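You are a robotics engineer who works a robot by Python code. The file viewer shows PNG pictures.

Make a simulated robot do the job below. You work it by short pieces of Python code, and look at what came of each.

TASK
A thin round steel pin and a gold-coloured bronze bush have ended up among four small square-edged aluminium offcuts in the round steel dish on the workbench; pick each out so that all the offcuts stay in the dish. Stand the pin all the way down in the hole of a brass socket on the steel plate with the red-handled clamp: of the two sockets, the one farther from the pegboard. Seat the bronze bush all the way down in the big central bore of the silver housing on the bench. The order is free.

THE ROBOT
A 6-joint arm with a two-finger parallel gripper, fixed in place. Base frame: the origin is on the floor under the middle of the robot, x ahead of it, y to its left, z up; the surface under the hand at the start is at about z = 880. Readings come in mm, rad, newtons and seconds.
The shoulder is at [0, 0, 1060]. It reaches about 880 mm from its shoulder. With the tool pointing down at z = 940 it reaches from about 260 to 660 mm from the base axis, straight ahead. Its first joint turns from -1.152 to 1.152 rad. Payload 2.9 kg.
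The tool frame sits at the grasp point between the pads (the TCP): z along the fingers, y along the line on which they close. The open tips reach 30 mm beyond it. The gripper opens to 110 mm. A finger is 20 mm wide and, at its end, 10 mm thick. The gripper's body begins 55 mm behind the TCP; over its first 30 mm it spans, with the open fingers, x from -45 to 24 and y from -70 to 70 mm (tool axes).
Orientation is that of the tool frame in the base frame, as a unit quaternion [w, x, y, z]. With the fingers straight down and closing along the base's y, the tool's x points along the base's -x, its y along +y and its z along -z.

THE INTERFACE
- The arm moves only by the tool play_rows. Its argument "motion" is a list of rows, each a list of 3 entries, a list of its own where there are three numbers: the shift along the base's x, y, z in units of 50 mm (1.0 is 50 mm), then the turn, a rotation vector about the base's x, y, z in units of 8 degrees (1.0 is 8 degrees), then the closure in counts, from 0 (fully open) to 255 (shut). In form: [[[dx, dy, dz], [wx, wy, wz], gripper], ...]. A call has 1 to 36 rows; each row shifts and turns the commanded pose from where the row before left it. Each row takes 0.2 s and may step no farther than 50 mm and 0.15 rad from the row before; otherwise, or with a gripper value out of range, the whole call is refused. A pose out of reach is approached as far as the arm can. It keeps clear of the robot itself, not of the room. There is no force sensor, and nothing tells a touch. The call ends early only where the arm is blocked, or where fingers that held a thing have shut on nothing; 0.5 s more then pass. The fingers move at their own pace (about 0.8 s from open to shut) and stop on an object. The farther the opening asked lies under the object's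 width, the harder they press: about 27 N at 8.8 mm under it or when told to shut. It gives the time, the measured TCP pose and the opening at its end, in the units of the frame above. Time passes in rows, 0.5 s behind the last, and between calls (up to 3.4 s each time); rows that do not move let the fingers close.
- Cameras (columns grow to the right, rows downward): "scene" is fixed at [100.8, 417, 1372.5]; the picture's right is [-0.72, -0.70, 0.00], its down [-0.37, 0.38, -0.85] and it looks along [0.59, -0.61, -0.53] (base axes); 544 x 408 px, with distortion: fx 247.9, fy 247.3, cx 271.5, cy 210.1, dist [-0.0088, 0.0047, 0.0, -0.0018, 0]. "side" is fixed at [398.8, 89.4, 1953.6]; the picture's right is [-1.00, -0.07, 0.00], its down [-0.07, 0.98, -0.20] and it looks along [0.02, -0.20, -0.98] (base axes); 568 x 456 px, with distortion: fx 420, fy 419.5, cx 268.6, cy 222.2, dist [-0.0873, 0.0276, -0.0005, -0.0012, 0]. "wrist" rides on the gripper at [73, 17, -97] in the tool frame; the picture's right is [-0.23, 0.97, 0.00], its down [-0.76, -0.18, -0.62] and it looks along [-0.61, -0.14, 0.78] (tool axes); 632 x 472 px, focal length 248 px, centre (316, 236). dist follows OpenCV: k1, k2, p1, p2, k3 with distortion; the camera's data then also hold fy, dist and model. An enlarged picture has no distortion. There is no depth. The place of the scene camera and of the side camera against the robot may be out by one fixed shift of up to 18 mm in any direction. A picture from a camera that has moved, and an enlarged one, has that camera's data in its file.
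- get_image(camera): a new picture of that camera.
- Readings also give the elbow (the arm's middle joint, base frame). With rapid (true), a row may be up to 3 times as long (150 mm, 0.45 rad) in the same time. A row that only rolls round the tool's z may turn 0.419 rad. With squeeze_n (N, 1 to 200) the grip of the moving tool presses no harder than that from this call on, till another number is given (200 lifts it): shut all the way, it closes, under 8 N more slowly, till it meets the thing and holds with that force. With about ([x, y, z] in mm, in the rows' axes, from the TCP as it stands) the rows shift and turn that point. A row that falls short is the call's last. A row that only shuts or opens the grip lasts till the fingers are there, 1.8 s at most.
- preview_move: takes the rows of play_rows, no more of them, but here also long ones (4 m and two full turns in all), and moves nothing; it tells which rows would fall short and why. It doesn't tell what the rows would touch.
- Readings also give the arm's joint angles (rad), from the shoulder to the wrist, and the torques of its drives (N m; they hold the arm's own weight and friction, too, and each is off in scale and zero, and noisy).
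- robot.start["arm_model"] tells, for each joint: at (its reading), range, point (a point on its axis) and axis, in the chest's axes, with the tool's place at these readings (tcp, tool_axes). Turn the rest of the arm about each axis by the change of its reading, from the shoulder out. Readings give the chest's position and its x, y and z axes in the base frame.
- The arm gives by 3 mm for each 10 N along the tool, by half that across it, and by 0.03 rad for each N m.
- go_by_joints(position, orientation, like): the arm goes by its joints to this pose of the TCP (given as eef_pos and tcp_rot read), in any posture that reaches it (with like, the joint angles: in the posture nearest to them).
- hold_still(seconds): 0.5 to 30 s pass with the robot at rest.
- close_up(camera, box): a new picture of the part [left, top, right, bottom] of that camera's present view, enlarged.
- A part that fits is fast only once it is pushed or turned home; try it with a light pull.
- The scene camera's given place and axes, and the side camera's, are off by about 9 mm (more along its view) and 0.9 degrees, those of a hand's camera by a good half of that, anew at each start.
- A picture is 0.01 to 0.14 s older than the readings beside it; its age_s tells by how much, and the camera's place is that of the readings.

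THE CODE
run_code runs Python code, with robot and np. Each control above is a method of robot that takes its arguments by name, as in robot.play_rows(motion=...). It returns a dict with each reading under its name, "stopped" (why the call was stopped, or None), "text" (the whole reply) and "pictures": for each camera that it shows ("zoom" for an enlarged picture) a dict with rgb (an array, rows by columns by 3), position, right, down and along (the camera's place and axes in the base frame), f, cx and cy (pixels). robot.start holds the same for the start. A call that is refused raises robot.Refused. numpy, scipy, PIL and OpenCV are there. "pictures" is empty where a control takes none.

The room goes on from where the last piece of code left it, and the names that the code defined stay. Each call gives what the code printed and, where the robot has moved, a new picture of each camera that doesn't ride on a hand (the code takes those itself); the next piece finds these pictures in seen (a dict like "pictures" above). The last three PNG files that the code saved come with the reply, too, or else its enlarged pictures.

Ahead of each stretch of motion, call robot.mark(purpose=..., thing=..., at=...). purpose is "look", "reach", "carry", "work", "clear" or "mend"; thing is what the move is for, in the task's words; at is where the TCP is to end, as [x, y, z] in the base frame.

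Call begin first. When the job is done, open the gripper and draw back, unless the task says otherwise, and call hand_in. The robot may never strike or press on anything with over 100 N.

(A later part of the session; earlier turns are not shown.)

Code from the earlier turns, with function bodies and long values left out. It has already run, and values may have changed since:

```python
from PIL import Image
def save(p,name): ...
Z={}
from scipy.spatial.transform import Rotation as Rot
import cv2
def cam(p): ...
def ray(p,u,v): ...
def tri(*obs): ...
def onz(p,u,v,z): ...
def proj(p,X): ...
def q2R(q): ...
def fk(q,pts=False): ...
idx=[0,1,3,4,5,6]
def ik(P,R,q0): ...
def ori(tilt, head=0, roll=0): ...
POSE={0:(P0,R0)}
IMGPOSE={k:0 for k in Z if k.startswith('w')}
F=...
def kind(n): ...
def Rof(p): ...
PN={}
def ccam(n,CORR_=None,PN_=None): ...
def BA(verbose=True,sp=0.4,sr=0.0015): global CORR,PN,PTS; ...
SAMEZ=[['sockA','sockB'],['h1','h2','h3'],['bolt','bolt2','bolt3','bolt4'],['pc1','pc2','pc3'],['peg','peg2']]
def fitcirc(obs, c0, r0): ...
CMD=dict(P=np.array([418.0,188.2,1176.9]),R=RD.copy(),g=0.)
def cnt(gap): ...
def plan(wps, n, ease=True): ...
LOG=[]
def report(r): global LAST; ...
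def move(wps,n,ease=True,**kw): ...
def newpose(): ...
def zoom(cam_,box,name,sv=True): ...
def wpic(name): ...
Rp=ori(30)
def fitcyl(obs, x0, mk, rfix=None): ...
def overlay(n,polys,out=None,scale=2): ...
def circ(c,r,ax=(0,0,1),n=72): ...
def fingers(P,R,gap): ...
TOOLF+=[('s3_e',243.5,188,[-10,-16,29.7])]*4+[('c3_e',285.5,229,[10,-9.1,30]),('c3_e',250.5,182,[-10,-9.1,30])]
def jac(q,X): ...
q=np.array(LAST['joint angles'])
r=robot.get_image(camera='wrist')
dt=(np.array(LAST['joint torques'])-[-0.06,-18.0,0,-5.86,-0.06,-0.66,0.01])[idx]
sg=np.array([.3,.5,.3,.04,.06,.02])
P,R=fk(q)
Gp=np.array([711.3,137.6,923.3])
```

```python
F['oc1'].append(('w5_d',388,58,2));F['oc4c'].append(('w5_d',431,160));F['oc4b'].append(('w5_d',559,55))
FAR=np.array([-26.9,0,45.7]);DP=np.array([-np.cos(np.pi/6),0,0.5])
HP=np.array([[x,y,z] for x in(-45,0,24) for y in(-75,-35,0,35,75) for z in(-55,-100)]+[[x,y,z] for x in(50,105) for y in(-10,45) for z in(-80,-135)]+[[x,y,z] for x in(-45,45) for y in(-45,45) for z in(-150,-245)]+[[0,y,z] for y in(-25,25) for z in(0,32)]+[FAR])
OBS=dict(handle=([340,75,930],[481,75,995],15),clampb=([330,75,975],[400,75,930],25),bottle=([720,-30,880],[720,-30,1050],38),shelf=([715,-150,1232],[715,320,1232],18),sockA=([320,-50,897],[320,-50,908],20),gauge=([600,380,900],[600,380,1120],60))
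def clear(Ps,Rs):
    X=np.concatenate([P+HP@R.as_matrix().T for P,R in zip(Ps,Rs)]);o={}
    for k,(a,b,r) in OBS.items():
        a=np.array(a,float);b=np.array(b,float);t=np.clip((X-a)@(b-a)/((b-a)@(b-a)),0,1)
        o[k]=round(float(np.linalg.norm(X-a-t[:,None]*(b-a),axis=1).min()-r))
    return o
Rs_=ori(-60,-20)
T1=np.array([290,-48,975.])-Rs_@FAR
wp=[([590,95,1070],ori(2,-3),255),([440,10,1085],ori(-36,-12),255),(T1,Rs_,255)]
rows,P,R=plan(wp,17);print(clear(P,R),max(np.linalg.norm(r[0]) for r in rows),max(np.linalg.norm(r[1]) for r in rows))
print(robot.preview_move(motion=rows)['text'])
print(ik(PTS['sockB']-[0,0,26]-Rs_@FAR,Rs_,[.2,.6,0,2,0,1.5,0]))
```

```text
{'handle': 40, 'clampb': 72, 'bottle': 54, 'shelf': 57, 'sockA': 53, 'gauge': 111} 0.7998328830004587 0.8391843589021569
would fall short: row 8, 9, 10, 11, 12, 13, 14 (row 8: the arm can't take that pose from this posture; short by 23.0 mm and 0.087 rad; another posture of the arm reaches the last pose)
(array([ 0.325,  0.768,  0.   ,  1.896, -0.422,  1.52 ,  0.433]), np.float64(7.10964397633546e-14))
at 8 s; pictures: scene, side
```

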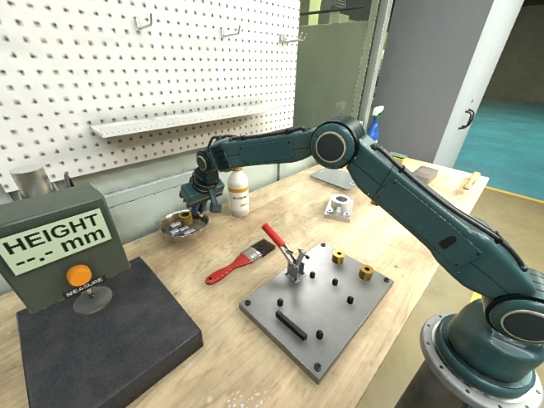

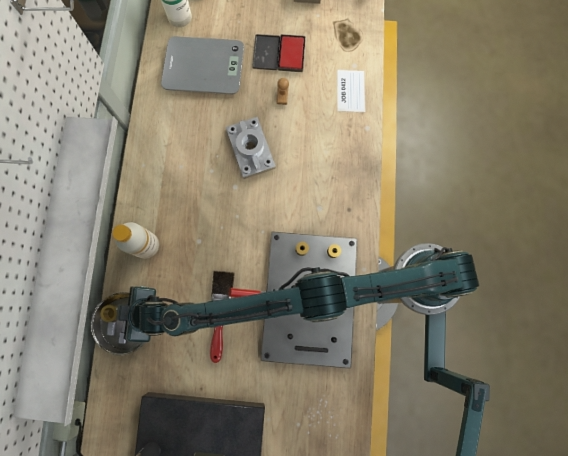

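```python
def qpath(P,R):
    q=np.array(LAST['joint angles']);o=[]
    for p,r in zip(P,R):
        q,e=ik(p,r.as_matrix(),q);o.append(np.r_[q,e])
    return np.array(o)
Rs_=ori(-60,-15)
T1=np.array([280,-52,962.])-Rs_@FAR
wp=[([570,85,1062],ori(14,0),255),([420,0,1068],ori(-20,-5),255),(T1,Rs_,255)]
rows,P,R=plan(wp,17);print(T1,clear(P,R),max(np.linalg.norm(r[0]) for r in rows),max(np.linalg.norm(r[1]) for r in rows))
print(robot.preview_move(motion=rows)['text']);print(qpath(P,R))
def wpred(P,R,X):
    P5,R5=POSE[5];return proj(ccam('w5'),P5+(R5@R.T@(np.array(X)-P).T).T)
print(wpred(T1,Rs_,PTS['sockB']))
```

```text
[ 305.237  -58.762 1008.146] {'handle': 29, 'clampb': 70, 'bottle': 53, 'shelf': 81, 'sockA': 47, 'gauge': 111} 0.8677058102518175 0.9199083849971447
would fall short: row 12, 13, 14, 15, 16 (row 12: the arm can't take that pose from this posture; short by 11.0 mm and 0.07 rad; another posture of the arm reaches the last pose)
[[-0.24   0.947  0.     1.013  0.151  0.664  0.115  0.   ]
 [-0.236  0.916  0.     1.046  0.146  0.681  0.115  0.   ]
 [-0.23   0.857  0.     1.105  0.137  0.718  0.116  0.   ]
 [-0.218  0.776  0.     1.18   0.122  0.779  0.114  0.   ]
 [-0.199  0.682  0.     1.266  0.1    0.86   0.112  0.   ]
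 [-0.176  0.604  0.     1.352  0.075  0.926  0.109  0.   ]
 [-0.143  0.559  0.     1.406  0.038  1.03   0.123  0.   ]
 [-0.101  0.525  0.     1.451 -0.008  1.145  0.141  0.   ]
 [-0.054  0.498  0.     1.495 -0.056  1.253  0.158  0.   ]
 [-0.007  0.484  0.     1.531 -0.105  1.358  0.177  0.   ]
 [ 0.038  0.485  0.     1.555 -0.176  1.46   0.224  0.   ]
 [ 0.113  0.51   0.     1.57  -0.478  1.545  0.48   0.   ]
 [ 0.19   0.56   0.     1.586 -0.896  1.597  0.856  5.102]
 [ 0.205  0.562  0.     1.663 -0.688  1.627  0.661 11.572]
 [ 0.093  0.626  0.     1.667  0.648  1.738 -0.57   0.   ]
 [ 0.132  0.659  0.     1.699  0.51   1.758 -0.446  0.   ]
 [ 0.155  0.687  0.     1.714  0.439  1.773 -0.381  0.   ]
 [ 0.166  0.703  0.     1.721  0.41   1.78  -0.354  0.   ]]
[316.58  204.419]
at 8 s; pictures: scene, side
```

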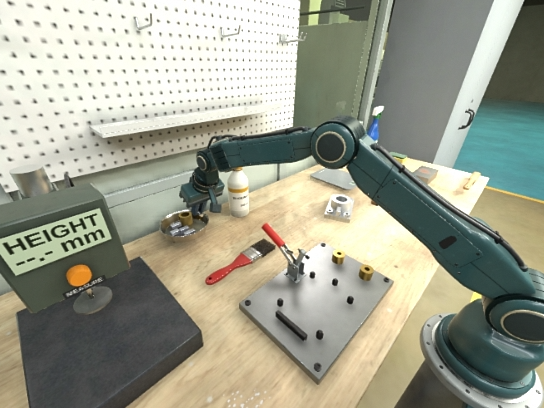

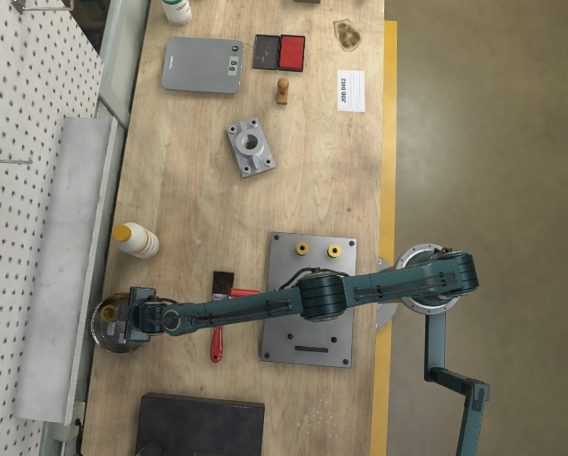

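```python
def smin(q):
    P,R=fk(q);J=[]
    for i in idx:
        q2=np.array(q,float);q2[i]+=1e-5;p,r=fk(q2);J.append(np.r_[(p-P)/200,Rot.from_matrix(r@R.T).as_rotvec()]/1e-5)
    return np.linalg.svd(np.array(J))[1][-1]*np.sign(np.linalg.det(J))
for h in [-170,-150,-135,-120,-105,-90,-75,-60,-45,-30,-20,-12,0,15,30,60,90,120]:
    R=ori(-60,h);o=[]
    for dz in(-26,30):
        best=min((ik(PTS['sockB']+[0,0,dz]-R@FAR,R,q0) for q0 in([.6,.8,0,2,-1,1,1],[.2,.6,0,2,0,1.5,0],[-.3,.8,0,2,1,1,-1],[.9,.5,0,2.4,-1,0,2])),key=lambda a:round(a[1],1))
        o+=[best[0],round(best[1],1),round(smin(best[0]),3)]
    print(h,*o)
```

```text
-170 [ 1.117  0.533  0.     2.566 -0.891  0.19   1.753] 120.3 -0.471 [ 1.117  0.137  0.     2.566 -0.89   0.382  2.068] 111.7 -0.485
-150 [ 1.117  0.594  0.     2.566 -0.916  0.293  1.498] 76.3 -0.493 [ 1.117  0.303  0.     2.566 -0.959  0.432  1.74 ] 72.9 -0.505
-135 [ 1.117  0.61   0.     2.566 -0.91   0.384  1.336] 43.2 -0.508 [ 1.117  0.375  0.     2.566 -0.98   0.504  1.541] 43.0 -0.516
-120 [ 1.117  0.629  0.     2.524 -0.903  0.522  1.208] 16.2 -0.535 [ 1.117  0.439  0.     2.509 -1.006  0.645  1.404] 19.1 -0.536
-105 [ 1.071  0.671  0.     2.39  -0.928  0.728  1.171] 0.0 -0.541 [ 1.086  0.511  0.     2.381 -1.062  0.832  1.358] 0.0 -0.514
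-90 [ 0.949  0.704  0.     2.248 -0.953  0.904  1.179] 0.0 -0.486 [ 0.964  0.57   0.     2.236 -1.123  0.991  1.383] 0.0 -0.438
-75 [ 0.828  0.741  0.     2.121 -0.979  1.067  1.172] 0.0 -0.399 [ 0.844  0.628  0.     2.103 -1.202  1.142  1.415] 0.0 -0.337
-60 [ 0.706  0.775  0.     2.015 -0.995  1.218  1.141] 0.0 -0.301 [ 0.725  0.685  0.     1.986 -1.309  1.283  1.463] 0.0 -0.23
-45 [ 0.581  0.797  0.     1.936 -0.963  1.356  1.055] 0.0 -0.209 [ 0.606  0.742  0.     1.885 -1.466  1.415  1.555] 0.1 -0.128
-30 [ 0.444  0.791  0.     1.897 -0.769  1.471  0.807] 0.0 -0.148 [ 0.21   0.77   0.     1.811  1.466  1.84  -1.306] 3.8 0.138
-20 [ 0.325  0.768  0.     1.896 -0.422  1.52   0.433] 0.0 -0.146 [ 0.134  0.759  0.     1.815  1.392  1.759 -1.28 ] 0.0 0.088
-12 [ 0.209  0.756  0.     1.899 -0.017  1.533  0.017] 0.0 -0.156 [ 0.322  0.705  0.     1.849 -1.013  1.686  0.953] 0.0 0.029
0 [ 0.039  0.776  0.     1.895  0.563  1.507 -0.582] 0.0 -0.142 [ 0.248  0.768  0.     1.812 -1.46   1.787  1.331] 0.0 0.106
15 [-0.116  0.799  0.     1.913  0.911  1.411 -0.978] 0.0 -0.176 [-0.146  0.747  0.     1.868  1.466  1.469 -1.525] 3.1 -0.094
30 [-0.244  0.786  0.     1.977  0.99   1.281 -1.113] 0.0 -0.258 [-0.265  0.71   0.     1.94   1.369  1.343 -1.496] 0.0 -0.184
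60 [-0.488  0.72   0.     2.19   0.965  0.977 -1.178] 0.0 -0.45 [-0.503  0.595  0.     2.176  1.155  1.059 -1.396] 0.0 -0.395
90 [-0.732  0.656  0.     2.476  0.916  0.623 -1.158] 0.0 -0.545 [-0.746  0.479  0.     2.468  1.036  0.739 -1.345] 0.0 -0.532
120 [-0.889  0.698  0.     2.566  0.959  0.424 -1.265] 50.7 -0.511 [-0.882  0.419  0.     2.566  1.037  0.555 -1.516] 49.4 -0.517
at 8 s; pictures: none, as the robot has not moved
```

```python
Rs_=ori(-60,-75)
T1=np.array([292,-52,966.])-Rs_@FAR
qa=np.array(LAST['joint angles']);qb,e=ik(T1,Rs_,[.8,.7,0,2.1,-1.1,1.1,1.3]);print(qb,e,wpred(T1,Rs_,PTS['sockB']))
wp=[]
for s,p in((.28,[590,80,1060]),(.55,[465,10,1066]),(.8,[360,-50,1045])):
    Pm,Rm=fk(qa+(qb-qa)*s);print(Pm);wp.append((p,Rm,255))
wp.append((T1,Rs_,255))
rows,P,R=plan(wp,19);print(T1,clear(P,R),max(np.linalg.norm(r[0]) for r in rows),max(np.linalg.norm(r[1]) for r in rows))
print(robot.preview_move(motion=rows)['text']);print(qpath(P,R))
```

```text
[ 0.763  0.707  0.     1.898 -1.458  1.101  1.739] 1.6751917390201523e-13 [275.754 238.111]
[616.718  34.174 935.475]
[500.343 -31.155 932.059]
[385.629 -64.039 966.566]
[ 298.762  -77.237 1012.146] {'handle': 43, 'clampb': 88, 'bottle': 46, 'shelf': 61, 'sockA': 44, 'gauge': 111} 0.6472217161469289 0.8749521855136535
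every row is in reach
[[-0.24   0.947  0.     1.013  0.151  0.664  0.115  0.   ]
 [-0.232  0.928  0.     1.026  0.135  0.688  0.14   0.   ]
 [-0.216  0.892  0.     1.05   0.099  0.735  0.194  0.   ]
 [-0.189  0.84   0.     1.084  0.037  0.804  0.28   0.   ]
 [-0.148  0.777  0.     1.128 -0.067  0.885  0.41   0.   ]
 [-0.099  0.723  0.     1.176 -0.194  0.948  0.555  0.   ]
 [-0.043  0.678  0.     1.231 -0.337  0.987  0.71   0.   ]
 [ 0.015  0.642  0.     1.292 -0.477  1.012  0.858  0.   ]
 [ 0.078  0.61   0.     1.355 -0.619  1.028  1.002  0.   ]
 [ 0.146  0.583  0.     1.418 -0.76   1.037  1.139  0.   ]
 [ 0.218  0.563  0.     1.479 -0.895  1.042  1.267  0.   ]
 [ 0.291  0.551  0.     1.536 -1.024  1.045  1.385  0.   ]
 [ 0.367  0.549  0.     1.594 -1.14   1.049  1.484  0.   ]
 [ 0.445  0.555  0.     1.656 -1.232  1.053  1.557  0.   ]
 [ 0.522  0.569  0.     1.717 -1.306  1.059  1.615  0.   ]
 [ 0.595  0.593  0.     1.773 -1.371  1.068  1.669  0.   ]
 [ 0.664  0.631  0.     1.824 -1.422  1.08   1.709  0.   ]
 [ 0.714  0.667  0.     1.862 -1.445  1.09   1.727  0.   ]
 [ 0.747  0.693  0.     1.886 -1.455  1.097  1.736  0.   ]
 [ 0.763  0.707  0.     1.898 -1.458  1.101  1.739  0.   ]]
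at 8 s; pictures: scene, side
```

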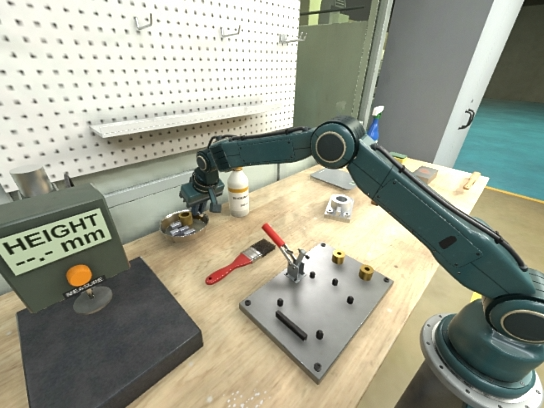

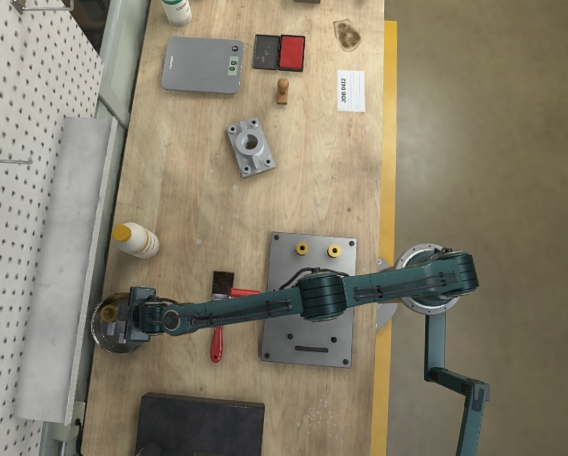

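```python
for h in(-80,-90):
  Rs_=ori(-60,h)
  for tip in([305,-60,962],[310,-70,960],[300,-80,955],[320,-60,965],[280,-100,955]):
    T1=np.array(tip,float)-Rs_@FAR;qb,e=ik(T1,Rs_,[.8,.7,0,2.1,-1.1,1.1,1.3]);print(h,tip,qb,round(e,1),wpred(T1,Rs_,PTS['sockB']),wpred(T1,Rs_,PTS['sockA']))
```

```text
-80 [305, -60, 962] [ 0.789  0.719  0.     1.885 -1.44   1.049  1.754] 0.0 [260.786 233.281] [349.095 231.556]
-80 [310, -70, 960] [ 0.798  0.742  0.     1.843 -1.466  1.057  1.782] 1.2 [256.329 222.526] [343.171 219.988]
-80 [300, -80, 955] [ 0.83   0.752  0.     1.848 -1.461  1.085  1.754] 0.0 [265.78  209.952] [354.657 206.387]
-80 [320, -60, 965] [ 0.766  0.731  0.     1.839 -1.466  1.029  1.806] 3.0 [247.131 234.762] [332.017 233.196]
-80 [280, -100, 955] [ 0.896  0.749  0.     1.857 -1.466  1.14   1.723] 0.5 [288.842 189.661] [378.289 184.571]
-90 [305, -60, 962] [ 0.853  0.659  0.     2.004 -1.323  0.943  1.68 ] 0.0 [258.208 245.23 ] [346.743 228.966]
-90 [310, -70, 960] [ 0.861  0.685  0.     1.959 -1.351  0.954  1.709] 0.0 [251.848 235.227] [338.935 218.636]
-90 [300, -80, 955] [ 0.895  0.693  0.     1.966 -1.337  0.98   1.672] 0.0 [259.678 221.059] [348.079 203.537]
-90 [320, -60, 965] [ 0.827  0.678  0.     1.95  -1.365  0.928  1.747] 0.0 [244.167 249.125] [329.975 233.432]
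-90 [280, -100, 955] [ 0.964  0.694  0.     1.965 -1.346  1.04   1.645] 0.0 [279.564 197.503] [367.051 179.134]
at 8 s; pictures: none, as the robot has not moved
```

```python
Rs_=ori(-60,-90)
T1=np.array([314,-62,962.])-Rs_@FAR
qb,e=ik(T1,Rs_,[.8,.7,0,2.1,-1.1,1.1,1.3])
wp=[]
for s,p in((.28,[590,80,1058]),(.55,[470,5,1062]),(.8,[375,-58,1038])):
    Pm,Rm=fk(qa+(qb-qa)*s);wp.append((p,Rm,255))
wp.append((T1,Rs_,255))
rows,P,R=plan(wp,19);cl=clear(P,R);print(T1,cl,max(np.linalg.norm(r[0]) for r in rows),max(np.linalg.norm(r[1]) for r in rows))
tx=robot.preview_move(motion=rows)['text'];print(tx)
if 'every row' in tx and min(cl.values())>20:
    robot.mark(purpose='carry',thing='steel pin',at=(PTS['sockB']-[0,0,25]-Rs_@FAR).tolist())
    move(wp,19);newpose();wpic('w6');zoom('wrist',[220,160,380,280],'w6_d');zoom('scene',[305,205,395,273],'c6_e')
```

```text
[ 314.     -88.127 1008.146] {'handle': 46, 'clampb': 96, 'bottle': 48, 'shelf': 66, 'sockA': 36, 'gauge': 111} 0.6846146327389794 0.9388635971057026
every row is in reach
stopped None pos [313.4, -86.2, 1009.1] err [-0.6   1.93  0.95] rot err deg [-0.02 -0.17 -0.19] gap 0.0 
 q [0.841, 0.675, 0.0, 1.972, -1.344, 0.934, 1.709] tq [-0.28, -10.97, 0.01, -2.11, -1.15, -0.23, -0.02]
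cam in tool [ 70.826  17.792 -97.79 ] [-27.268 -34.563  98.635]
at 13 s; pictures: scene, side, w6.png, w6_d.png, c6_e.png
```

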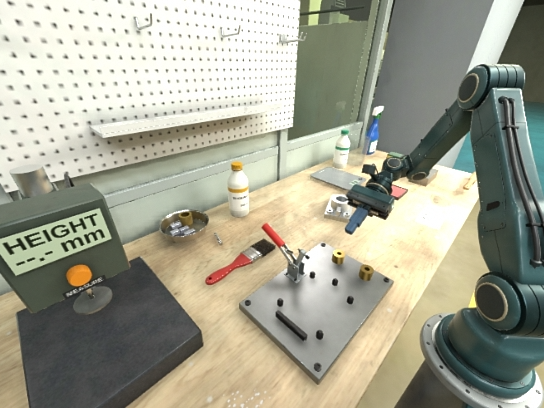

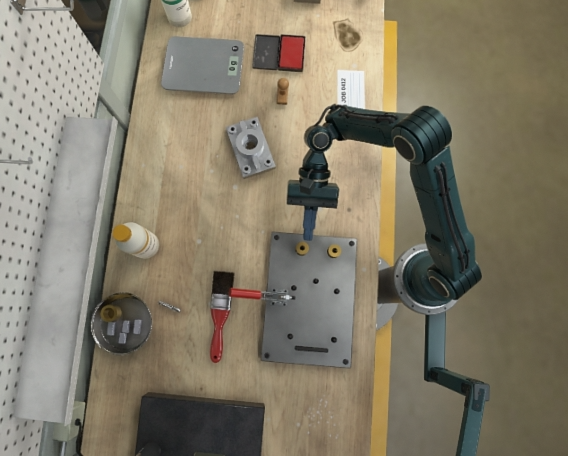

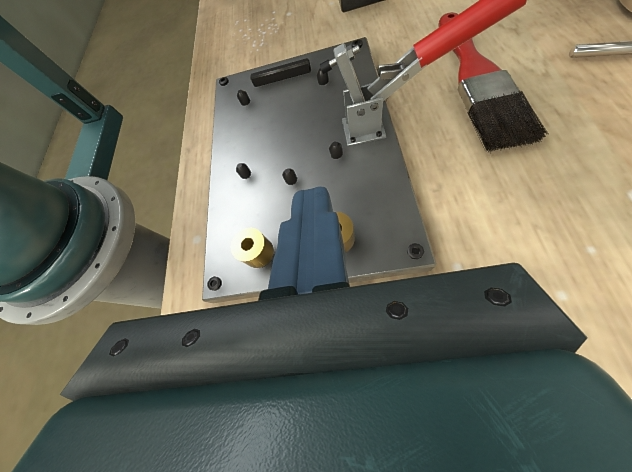

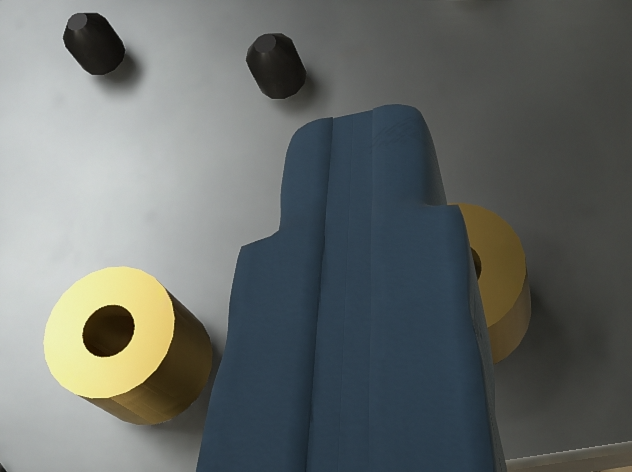

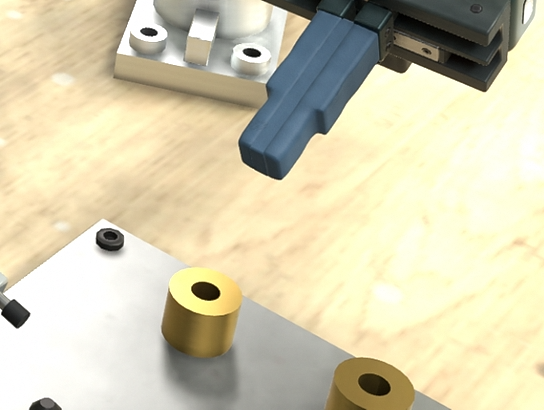

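```python
F['sockB'].append(('w6_d',108.5,331));F['peg'].append(('w6_d',265.5,43))
F['peg3']=[('w6_d',78,21.5),('s_plate',405,209),('c_plate',341,182)];SAMEZ[-1].append('peg3')
BA(False,sp=0.6,sr=0.002);print(PN,PTS['sockB'])
P5,R5=POSE[5]
X=tri((ccam('w5_d'),204,138),(ccam('c5_e'),287,312));print('near end',X,R5.T@(X[0]-P5))
for uv in[(204,138)]:
    o,d=ray(ccam('w5_d'),*uv);o=R5.T@(o-P5);d=R5.T@d;print(o-d*o[1]/d[1])
s=fitcyl([('w5_d',[(164,165),(178,198),(232,310),(252,343),(254,135),(272,185)]),('c5_e',[(262,277),(285,292),(255,306),(270,318)])],[136.6,958,0,0,6],lambda x:(np.array([706,x[0],x[1]]),np.array([1,x[2],x[3]]),x[4]));print(s,P5+R5@[10,0,30])
zoom('side',[130,275,215,343],'s6_p');zoom('scene',[170,205,260,273],'c6_p');zoom('wrist',[526,0,632,79],'w6_p')
```

```text
wrist [ 0.735 -0.424  0.542] [0.509 0.013 0.061] sd [0.405 0.425 0.658] [0.115 0.104 0.134]
side [11.336  6.523  2.658] [-0.458 -0.298 -0.108] sd [4.448 5.864 1.736] [0.33  0.235 0.087]
scene [-17.248  16.119 -12.616] [ 0.442  0.224 -1.102] sd [0.976 1.211 0.882] [0.105 0.075 0.104]
{0: array([ 0.267, -0.067,  0.704, -0.001, -0.   ,  0.   ]), 1: array([-0.226,  0.273, -0.217,  0.002,  0.   , -0.001]), 2: array([ 0.378, -0.557,  0.098,  0.001,  0.   , -0.   ]), 3: array([-0.152,  0.407,  0.133, -0.001, -0.001,  0.   ]), 4: array([-0.,  0.,  0., -0.,  0.,  0.]), 5: array([-0.571, -0.165, -0.568, -0.   , -0.   ,  0.   ]), 6: array([ 0.306,  0.067, -0.089, -0.   ,  0.001,  0.   ])} [239.508 -49.126 923.804]
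near end (array([688.2, 135.2, 955.6]), [0.5, 0.5]) [24.245 -1.363 19.37 ]
[28.589  0.    10.447]
(array([134.844, 955.686,  -0.042,  -0.082,   5.926]), np.float64(0.311926112623577)) [705.849 136.596 953.521]
at 13 s; pictures: s6_p.png, c6_p.png, w6_p.png
```

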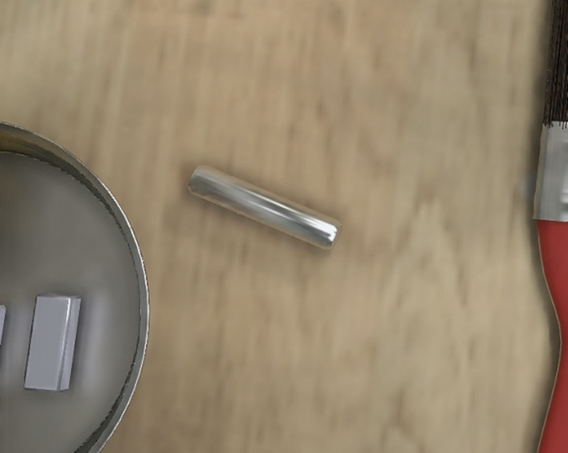

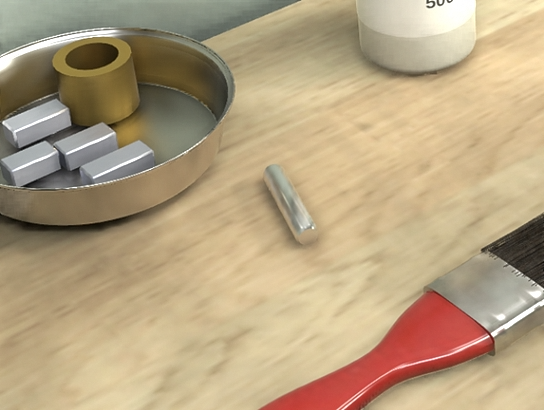

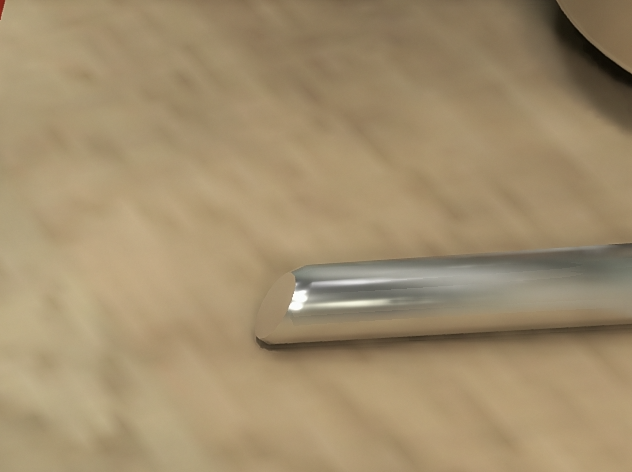

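```python
def tcam(n):
    c=dict(ccam(n));P,R=POSE[IMGPOSE[n]];c['position']=R.T@(c['position']-P)
    for k in('right','down','along'): c[k]=R.T@c[k]
    return c
print('bump corner',tri((tcam('s3_e'),190,307),(tcam('c1_d'),255,29)))
a=tri((ccam('s6_p'),194,179),(ccam('c6_p'),271,172));b=tri((ccam('s6_p'),336,237),(ccam('c6_p'),309,237),(ccam('w6_p'),276,305));print(a,b,np.linalg.norm(a[0]-b[0]),np.degrees(np.arctan2(*(a[0]-b[0])[1::-1])))
print('table',tri((ccam('s_hous'),245,434),(ccam('c_hous'),175,275),(ccam('w_hous'),540,232)),tri((ccam('s_hous'),443,371),(ccam('c_hous'),328,307),(ccam('w_hous'),249,33)))
zoom('side',[255,105,405,225],'s6_w');zoom('scene',[325,140,445,230],'c6_w')
p=zoom('side',[290,232,350,280],'s6_s',False);Image.fromarray((255*(p['rgb']/255.)**.5).astype(np.uint8)).save('s6_s.png')
```

```text
bump corner (array([-45. ,  14.1, -91.3]), [0.2, 0.2])
(array([668.8, 110.5, 884.9]), [0.4, 0.4]) (array([611.5, 127.7, 883.9]), [0.3, 0.3, 0.5]) 59.834187551933844 -16.708417429482516
table (array([ 483.8, -228. ,  879.6]), [0.3, 0.6, 0.8]) (array([ 401.2, -262.2,  880.7]), [0.3, 0.9, 0.7])
at 13 s; pictures: s6_w.png, c6_w.png, s6_s.png
```

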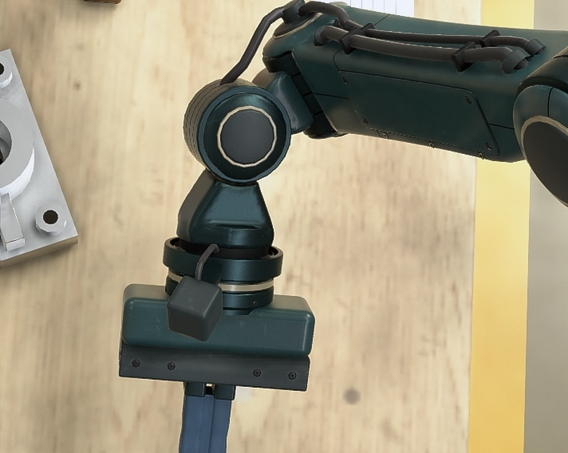

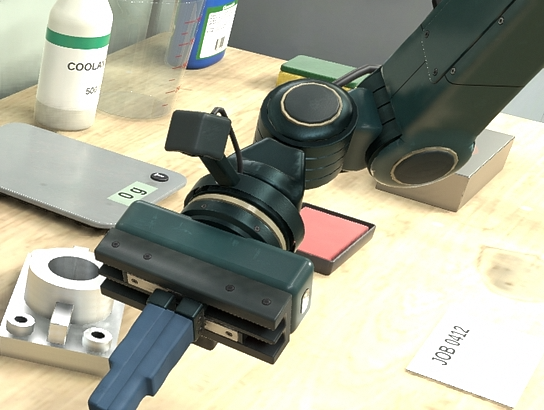

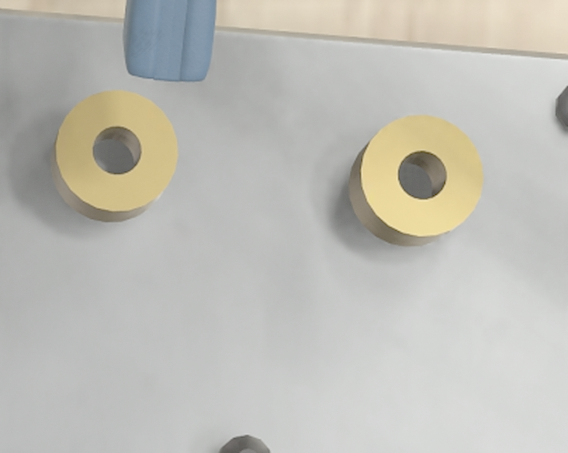

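```python
for a in(0,5,10):
  s,c=np.sin(np.radians(a)),np.cos(np.radians(a));far=np.array([0,0,25])+42*np.array([-c,0,s])
  for h in [-110,-100,-90,-75,-60,-12,60,75,90]:
    R=ori(a-90,h);o=[]
    for dz in(-26,20):
        best=min((ik(PTS['sockB']+[0,0,dz]-R@far,R,q0) for q0 in([.9,1,0,2,-1,1,1],[.2,1,0,2,0,1.5,0],[-.5,1,0,2,1,1,-1])),key=lambda a:round(a[1],1))
        J=fk(best[0],True)[2]
        o+=[best[0].round(2),round(best[1],1),round(smin(best[0]),2),J[4,2].round(),J[5,2].round()]
    print(a,h,*o)
```

```text
0 -110 [ 1.12  1.08  0.    2.26 -1.35  0.81  1.28] 22.7 -0.46 954.0 941.0 [ 1.12  0.96  0.    2.3  -1.44  0.83  1.39] 23.4 -0.46 994.0 986.0
0 -100 [ 1.11  1.09  0.    2.19 -1.39  0.93  1.34] 0.0 -0.41 951.0 940.0 [ 1.12  0.96  0.    2.25 -1.47  0.93  1.45] 2.9 -0.42 993.0 987.0
0 -90 [ 1.03  1.1   0.    2.09 -1.47  1.02  1.46] 3.9 -0.36 948.0 942.0 [ 1.04  0.95  0.    2.19 -1.47  1.01  1.48] 17.5 -0.39 997.0 991.0
0 -75 [ 0.91  1.08  0.    2.02 -1.47  1.13  1.49] 23.4 -0.3 956.0 950.0 [ 0.92  0.94  0.    2.11 -1.47  1.12  1.51] 37.6 -0.33 1003.0 996.0
0 -60 [ 0.78  1.07  0.    1.96 -1.47  1.26  1.5 ] 39.9 -0.23 963.0 957.0 [ 0.48  0.94  0.    1.9   1.15  2.01 -1.06] 54.1 0.24 1021.0 998.0
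0 -12 [ 0.2   1.04  0.    1.74  0.02  1.94 -0.02] 0.0 0.23 996.0 940.0 [ 0.2   0.93  0.    1.78  0.01  2.01 -0.01] 0.4 0.3 1041.0 986.0
0 60 [-0.57  1.09  0.    2.06  1.47  1.07 -1.48] 13.0 -0.33 952.0 946.0 [-0.58  0.95  0.    2.16  1.47  1.06 -1.5 ] 26.9 -0.36 1000.0 993.0
0 75 [-0.69  1.09  0.    2.17  1.41  0.94 -1.37] 0.0 -0.4 950.0 940.0 [-0.7   0.96  0.    2.24  1.47  0.95 -1.45] 5.6 -0.42 994.0 987.0
0 90 [-0.83  1.08  0.    2.34  1.28  0.79 -1.17] 0.0 -0.48 957.0 940.0 [-0.84  0.95  0.    2.39  1.36  0.82 -1.28] 0.0 -0.47 998.0 986.0
5 -110 [ 1.12  1.    0.    2.29 -1.27  0.79  1.25] 21.1 -0.48 979.0 962.0 [ 1.12  0.87  0.    2.33 -1.36  0.82  1.38] 22.3 -0.47 1020.0 1007.0
5 -100 [ 1.11  1.02  0.    2.22 -1.31  0.91  1.31] 0.0 -0.43 975.0 959.0 [ 1.11  0.89  0.    2.25 -1.41  0.93  1.44] 0.0 -0.43 1015.0 1005.0
5 -90 [ 1.02  1.04  0.    2.11 -1.4   1.01  1.43] 0.0 -0.37 970.0 959.0 [ 1.03  0.91  0.    2.17 -1.47  1.01  1.51] 7.3 -0.38 1014.0 1007.0
5 -75 [ 0.89  1.05  0.    2.   -1.47  1.14  1.51] 11.9 -0.29 971.0 964.0 [ 0.91  0.9   0.    2.09 -1.47  1.13  1.53] 27.1 -0.32 1019.0 1013.0
5 -60 [ 0.77  1.04  0.    1.94 -1.47  1.26  1.52] 28.2 -0.22 977.0 971.0 [ 0.78  0.9   0.    2.03 -1.47  1.26  1.53] 43.7 -0.24 1024.0 1018.0
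5 -12 [ 0.2   0.99  0.    1.76  0.02  1.88 -0.02] 0.0 0.17 1015.0 959.0 [ 0.2   0.88  0.    1.79  0.01  1.95 -0.01] 0.0 0.25 1060.0 1005.0
5 60 [-0.55  1.05  0.    2.04  1.47  1.07 -1.5 ] 1.7 -0.33 967.0 960.0 [-0.57  0.9   0.    2.13  1.47  1.07 -1.53] 16.6 -0.36 1016.0 1010.0
5 75 [-0.69  1.02  0.    2.2   1.32  0.93 -1.33] 0.0 -0.42 974.0 960.0 [-0.69  0.9   0.    2.23  1.43  0.95 -1.46] 0.0 -0.42 1014.0 1006.0
5 90 [-0.83  1.    0.    2.37  1.21  0.77 -1.16] 0.0 -0.49 980.0 960.0 [-0.83  0.87  0.    2.41  1.3   0.8  -1.28] 0.0 -0.49 1022.0 1006.0
10 -110 [ 1.12  0.92  0.    2.33 -1.19  0.77  1.23] 18.3 -0.5 1004.0 982.0 [ 1.12  0.79  0.    2.35 -1.29  0.81  1.37] 19.9 -0.49 1044.0 1028.0
10 -100 [ 1.1   0.94  0.    2.25 -1.23  0.89  1.27] 0.0 -0.45 999.0 979.0 [ 1.11  0.82  0.    2.27 -1.34  0.92  1.42] 0.0 -0.44 1039.0 1025.0
10 -90 [ 1.01  0.96  0.    2.14 -1.31  1.    1.37] 0.0 -0.39 995.0 979.0 [ 1.01  0.85  0.    2.16 -1.44  1.02  1.53] 0.0 -0.38 1033.0 1025.0
10 -75 [ 0.88  1.01  0.    1.99 -1.47  1.14  1.54] 0.4 -0.29 985.0 979.0 [ 0.89  0.86  0.    2.07 -1.47  1.14  1.56] 16.5 -0.31 1035.0 1029.0
10 -60 [ 0.76  1.01  0.    1.93 -1.47  1.27  1.53] 16.4 -0.22 992.0 985.0 [ 0.77  0.87  0.    2.01 -1.47  1.26  1.54] 32.7 -0.24 1040.0 1033.0
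10 -12 [ 0.2   0.94  0.    1.78  0.03  1.81 -0.03] 0.0 0.11 1034.0 979.0 [ 0.2   0.83  0.    1.81  0.02  1.9  -0.02] 0.0 0.2 1078.0 1025.0
10 60 [-0.55  0.98  0.    2.07  1.37  1.07 -1.44] 0.0 -0.34 991.0 979.0 [-0.55  0.86  0.    2.11  1.47  1.07 -1.56] 6.2 -0.35 1033.0 1027.0
10 75 [-0.68  0.94  0.    2.23  1.24  0.91 -1.29] 0.0 -0.44 999.0 979.0 [-0.68  0.83  0.    2.25  1.36  0.94 -1.44] 0.0 -0.43 1038.0 1025.0
10 90 [-0.82  0.93  0.    2.39  1.15  0.74 -1.15] 0.0 -0.51 1003.0 979.0 [-0.82  0.79  0.    2.43  1.25  0.79 -1.29] 0.0 -0.5 1044.0 1025.0
at 13 s; pictures: none, as the robot has not moved
```

```python
AG=7
dirp=(a_:=np.array([668.8,110.5,884.4]))-(b_:=np.array([611.5,127.7,884.4]));dirp/=np.linalg.norm(dirp)
Rp=ori(AG,-16.7);Gp=b_+19*dirp-25.3*Rp[:,2];A2=Gp+[0,0,35]
qa=np.array(LAST['joint angles']);qb,e=ik(A2,Rp,[-.2,1,0,1,0,1,.4]);print(qb,e,ik(Gp-[0,0,3],Rp,qb))
wp=[]
for s,p,g in((.3,[410,-50,1045],200),(.62,[540,35,1050],cnt(30)),(.87,[610,105,1000],cnt(30))):
    Pm,Rm=fk(qa+(qb-qa)*s);wp.append((p,Rm,g))
wp.append((A2,Rp,cnt(30)))
HP[-1]=[0,0,30]
rows,P,R=plan(wp,20);cl=clear(P,R);print(cl,max(np.linalg.norm(r[0]) for r in rows),max(np.linalg.norm(r[1]) for r in rows))
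tx=robot.preview_move(motion=rows)['text'];print(tx)
if 'every row' in tx and min(cl.values())>20:
    robot.mark(purpose='mend',thing='steel pin',at=Gp.tolist())
    move(wp,20);newpose();wpic('w7');zoom('wrist',[235,115,395,235],'w7_d');zoom('scene',[185,195,265,255],'c7_e')
```

```text
[-0.224  0.971  0.     1.015  0.12   1.046  0.408] 3.5210924296148475e-14 (array([-0.223,  1.019,  0.   ,  1.043,  0.106,  0.97 ,  0.423]), np.float64(3.943861203602263e-11))
{'handle': 47, 'clampb': 107, 'bottle': 67, 'shelf': 37, 'sockA': 66, 'gauge': 115} 0.609162187728253 0.7100474168288107
every row is in reach
stopped None pos [627.5, 123.3, 943.4] err [ 0.76  0.18 -1.11] rot err deg [-0.09  0.29  0.1 ] gap 30.0 
 q [-0.222, 0.976, 0.0, 1.007, 0.12, 1.054, 0.405] tq [-0.26, -17.1, -0.1, -5.69, 0.01, -0.19, 0.08]
cam in tool [ 73.878  16.061 -98.206] [-27.522 -34.549  98.757]
at 17 s; pictures: scene, side, w7.png, w7_d.png, c7_e.png
```

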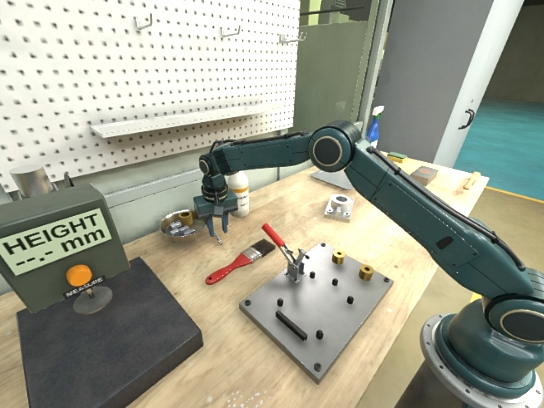

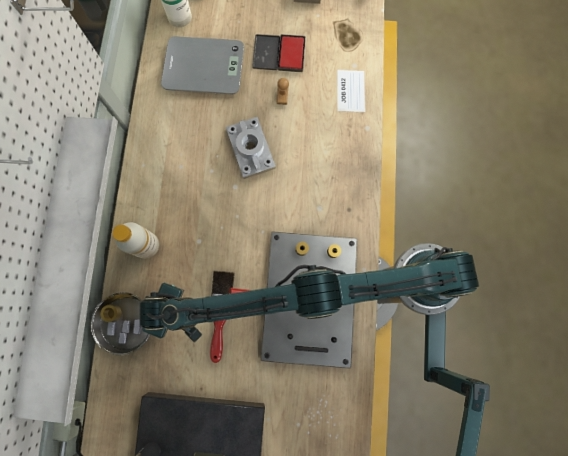

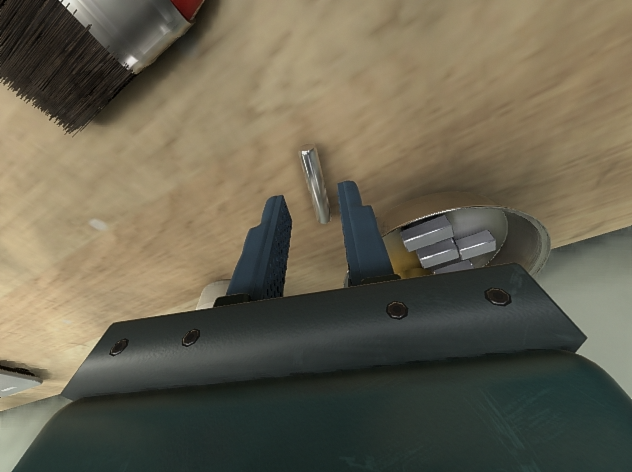

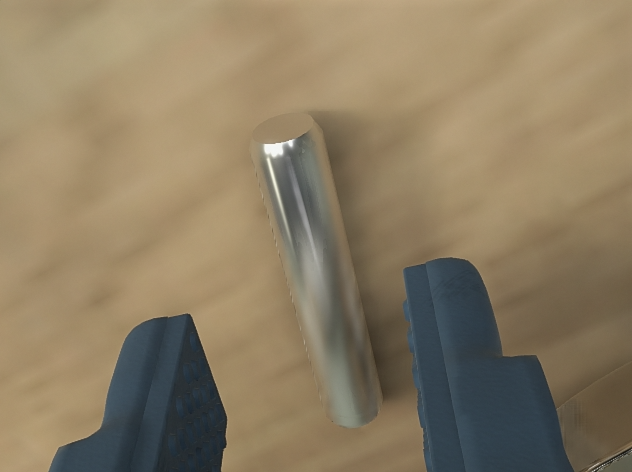

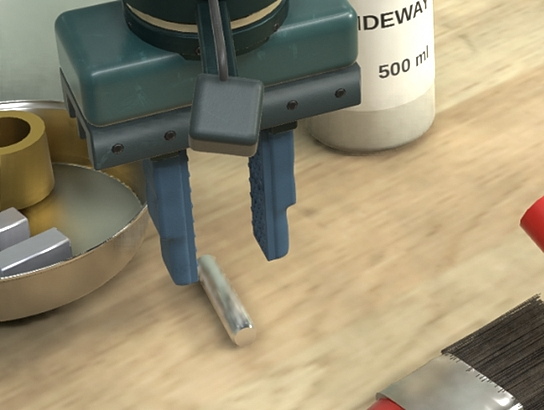

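```python
F['pinb']=[('s6_p',336,237,2),('c6_p',309,237,2),('w6_p',276,305,2),('w7_d',283,128)]
TOOLF+=[('c7_e',268,262,[10,-15.55,30]),('c7_e',198,283,[10,15.55,30])]
BA(False,sp=0.8,sr=0.002);print(PN[7],PTS['pinb'])
print(fitcyl([('w7_d',[(256,170),(290,290),(325,408),(325,140),(355,280),(381,395)]),('w6_p',[(320,265),(620,244),(320,341),(620,324)]),('s6_p',[(215,170),(325,216),(200,196),(315,244)])],[119,884,-.3,6],lambda x:(np.array([640,x[0],x[1]]),np.array([1,x[2],0]),x[3])))
```

```text
wrist [ 0.744 -0.269  0.417] [0.511 0.029 0.074] sd [0.438 0.475 0.699] [0.114 0.1   0.124]
side [11.442  6.445  2.612] [-0.464 -0.302 -0.104] sd [4.439 5.826 1.755] [0.328 0.234 0.088]
scene [-17.328  16.024 -12.802] [ 0.418  0.228 -1.079] sd [0.973 1.201 0.881] [0.102 0.075 0.099]
[ 0.295  0.589  0.215 -0.001  0.     0.   ] [611.387 127.733 883.622]
(array([118.779, 883.342,  -0.314,   5.776]), np.float64(0.1975118224548778))
at 17 s; pictures: none, as the robot has not moved
```

```python
Rp=ori(AG,-17.3);dirp=np.array([np.cos(np.radians(17.3)),-np.sin(np.radians(17.3)),0])
Gp=np.array([611.4,127.75,883.4])+19*dirp-25.3*Rp[:,2];Gp[2]=906.8
robot.mark(purpose='mend',thing='steel pin',at=Gp.tolist())
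move([(Gp,Rp,cnt(20))],5);newpose();zoom('wrist',[235,150,395,270],'w8_d');zoom('scene',[193,210,243,248],'c8_e')
print(fk(LAST['joint angles'])[0])
```

```text
stopped None pos [627.1, 123.6, 911.3] err [0.5  0.58 4.5 ] rot err deg [0.04 0.15 0.02] gap 20.5 
 q [-0.223, 1.018, 0.0, 1.031, 0.108, 0.988, 0.429] tq [0.05, -13.36, -0.06, -3.55, -0.19, -0.59, 0.07]
[627.261 123.271 910.443]
at 18 s; pictures: scene, side, w8_d.png, c8_e.png
```

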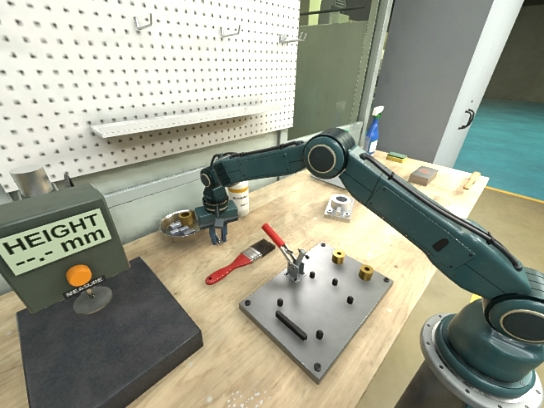

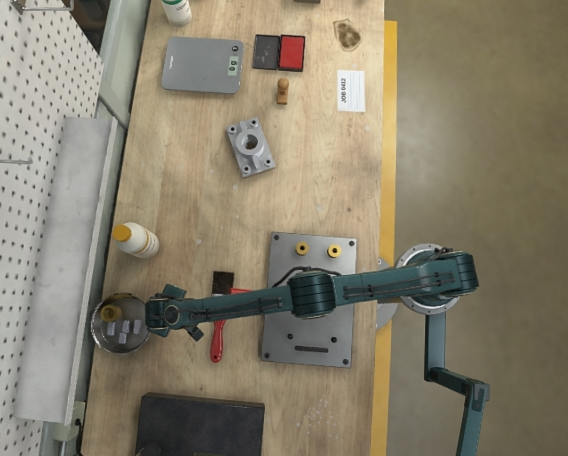

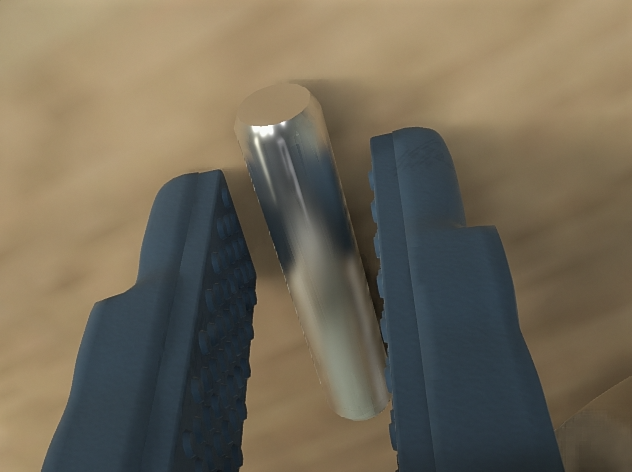

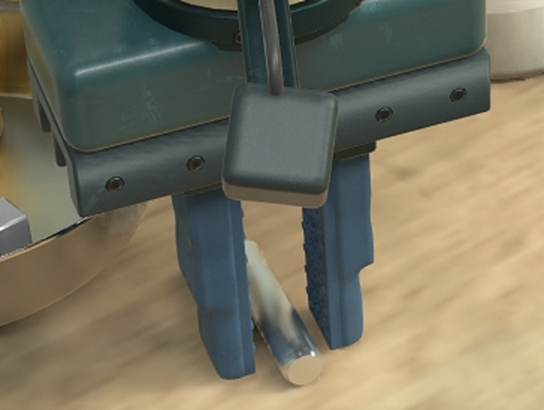

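```python
G2=np.array([626.9,123.2,909.6])
robot.mark(purpose='mend',thing='steel pin',at=G2.tolist())
move([(G2,Rp,255)],4,ease=False);newpose();zoom('wrist',[235,150,395,270],'w9_d')
L1=np.array([620,118,960.])
robot.mark(purpose='carry',thing='steel pin',at=L1.tolist())
move([(L1,Rp,255)],5);newpose();zoom('wrist',[235,150,395,270],'w10_d');zoom('scene',[193,200,243,238],'c10_e')
```

```text
stopped None pos [626.7, 123.1, 911.3] err [-0.2 -0.1  1.7] rot err deg [ 0.23 -0.11  0.15] gap 10.8 
 q [-0.222, 1.011, 0.0, 1.045, 0.103, 0.974, 0.431] tq [0.48, -15.92, -0.2, -4.28, -0.03, -0.06, 0.07]
stopped None pos [621.4, 116.4, 960.9] err [ 1.4 -1.6  0.9] rot err deg [0.25 0.   0.03] gap 10.8 
 q [-0.215, 0.927, 0.0, 1.051, 0.117, 1.052, 0.41] tq [-0.53, -16.58, 0.03, -6.01, 0.05, -0.06, -0.01]
at 22 s; pictures: scene, side, w9_d.png, w10_d.png, c10_e.png
```

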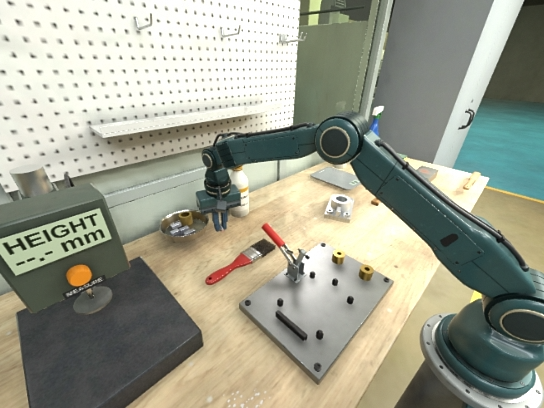

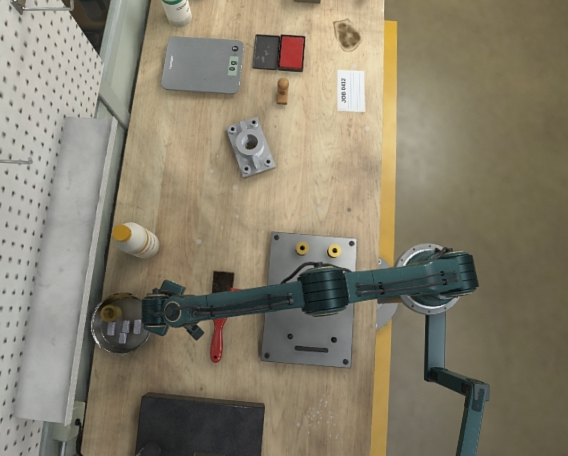

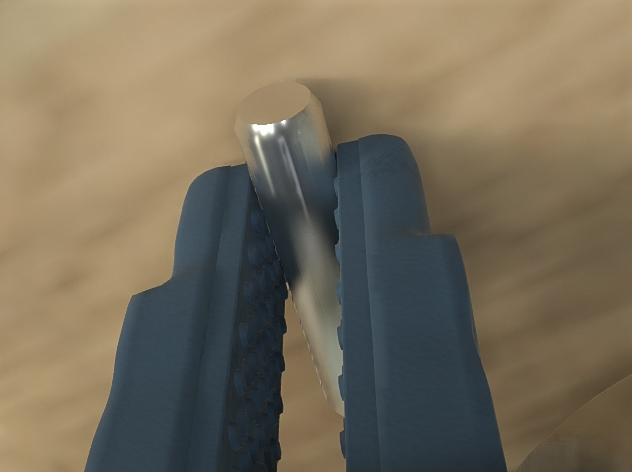

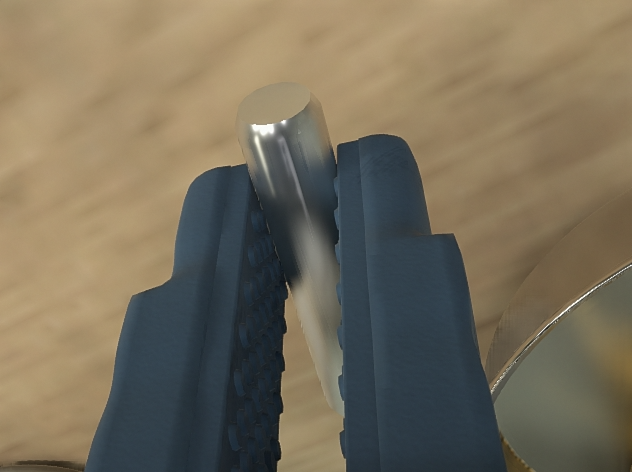

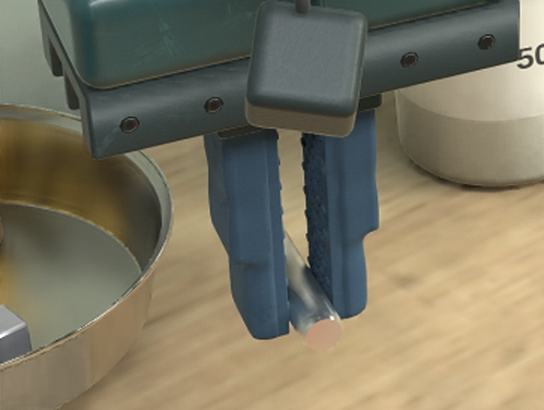

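```python
zoom('wrist',[235,150,395,270],'w10_e',False)
def crop(n,b,s=3): return cv2.resize(np.ascontiguousarray(Z[n]['rgb'][b[1]:b[3],b[0]:b[2]]).astype(np.uint8),None,fx=s,fy=s,interpolation=cv2.INTER_CUBIC)
def cmp(ns):
    Image.fromarray(np.vstack([np.hstack([crop(n,b) for n in ns]) for b in([225,70,345,160],[270,350,390,440])])).save('cmp.png')
cmp(['w9_d','w10_d','w10_e'])
```

```text
at 22 s; pictures: cmp.png
```

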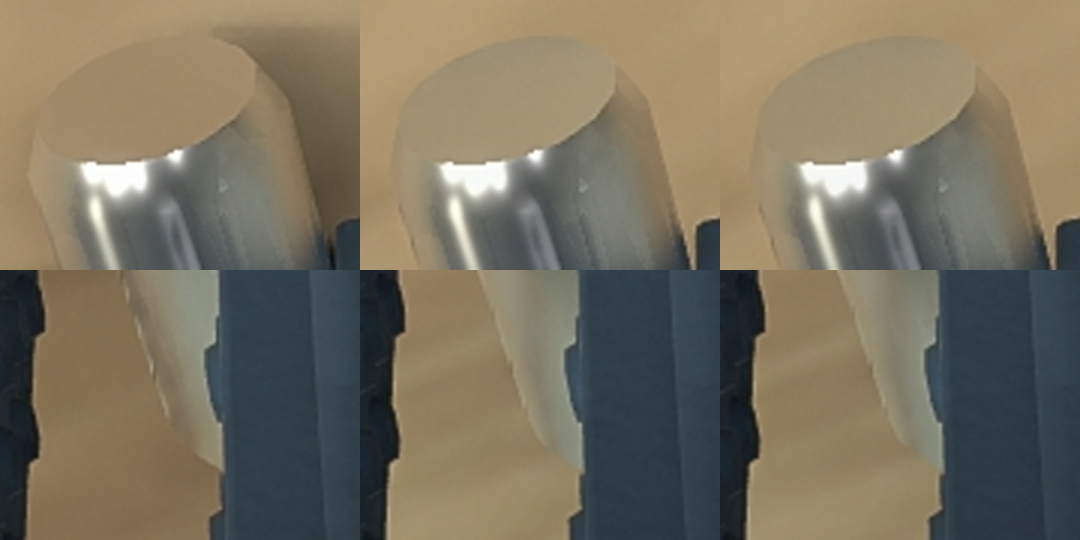

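```python
s_,c_=np.sin(np.radians(AG)),np.cos(np.radians(AG));DP=np.array([-c_,0,s_]);C0=np.array([0,0,25.3])
o,d=ray(tcam('w10_d'),274.5,103);n_=np.array([s_,0,c_]);NEAR=o+d*((C0-o)@n_)/(d@n_);print('near',NEAR)
FAR=C0+41*DP;HP[-1]=FAR
Rs_=ori(AG-90,-98);T1=PTS['sockB']+[0,0,15]-Rs_@FAR
qa=np.array(LAST['joint angles']);qb,e=ik(T1,Rs_,[.8,.7,0,2.1,-1.1,1.1,1.3]);print(qb,e)
wp=[]
for s,p in((.2,[565,75,1040]),(.5,[435,-15,1052]),(.8,[300,-72,1018])):
    Pm,Rm=fk(qa+(qb-qa)*s);wp.append((p,Rm,255))
wp.append((T1,Rs_,255))
rows,P,R=plan(wp,25);cl=clear(P,R);print(T1,cl,max(np.linalg.norm(r[0]) for r in rows),max(np.linalg.norm(r[1]) for r in rows))
tx=robot.preview_move(motion=rows)['text'];print(tx);Q=qpath(P,R);print(Q.min(0),Q.max(0))
if 'every row' in tx and min(cl.values())>20:
    robot.mark(purpose='carry',thing='steel pin',at=(PTS['sockB']-[0,0,26]-Rs_@FAR).tolist())
    move(wp,25);newpose();zoom('wrist',[235,150,395,270],'w11_d');zoom('scene',[335,225,405,285],'c11_e');zoom('side',[300,220,372,278],'s11_e')
```

```text
near [21.641 -1.001 22.643]
[ 1.092  0.886  0.     2.236 -1.388  0.945  1.433] 3.393927987942337e-10
[235.898 -74.014 982.508] {'handle': 29, 'clampb': 90, 'bottle': 70, 'shelf': 47, 'sockA': 44, 'gauge': 120} 0.6155143935890803 0.6683196454556742
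every row is in reach
[-0.219  0.65   0.     1.035 -1.461  0.945  0.411  0.   ] [1.092 0.928 0.    2.236 0.123 1.365 1.895 0.   ]
stopped None pos [235.7, -76.7, 983.8] err [-0.2  -2.69  1.29] rot err deg [ 0.05  0.01 -0.22] gap 10.8 
 q [1.096, 0.887, 0.0, 2.234, -1.389, 0.946, 1.435] tq [-0.19, -10.52, -0.07, 0.22, -1.39, 0.07, -0.03]
at 27 s; pictures: scene, side, w11_d.png, c11_e.png, s11_e.png
```

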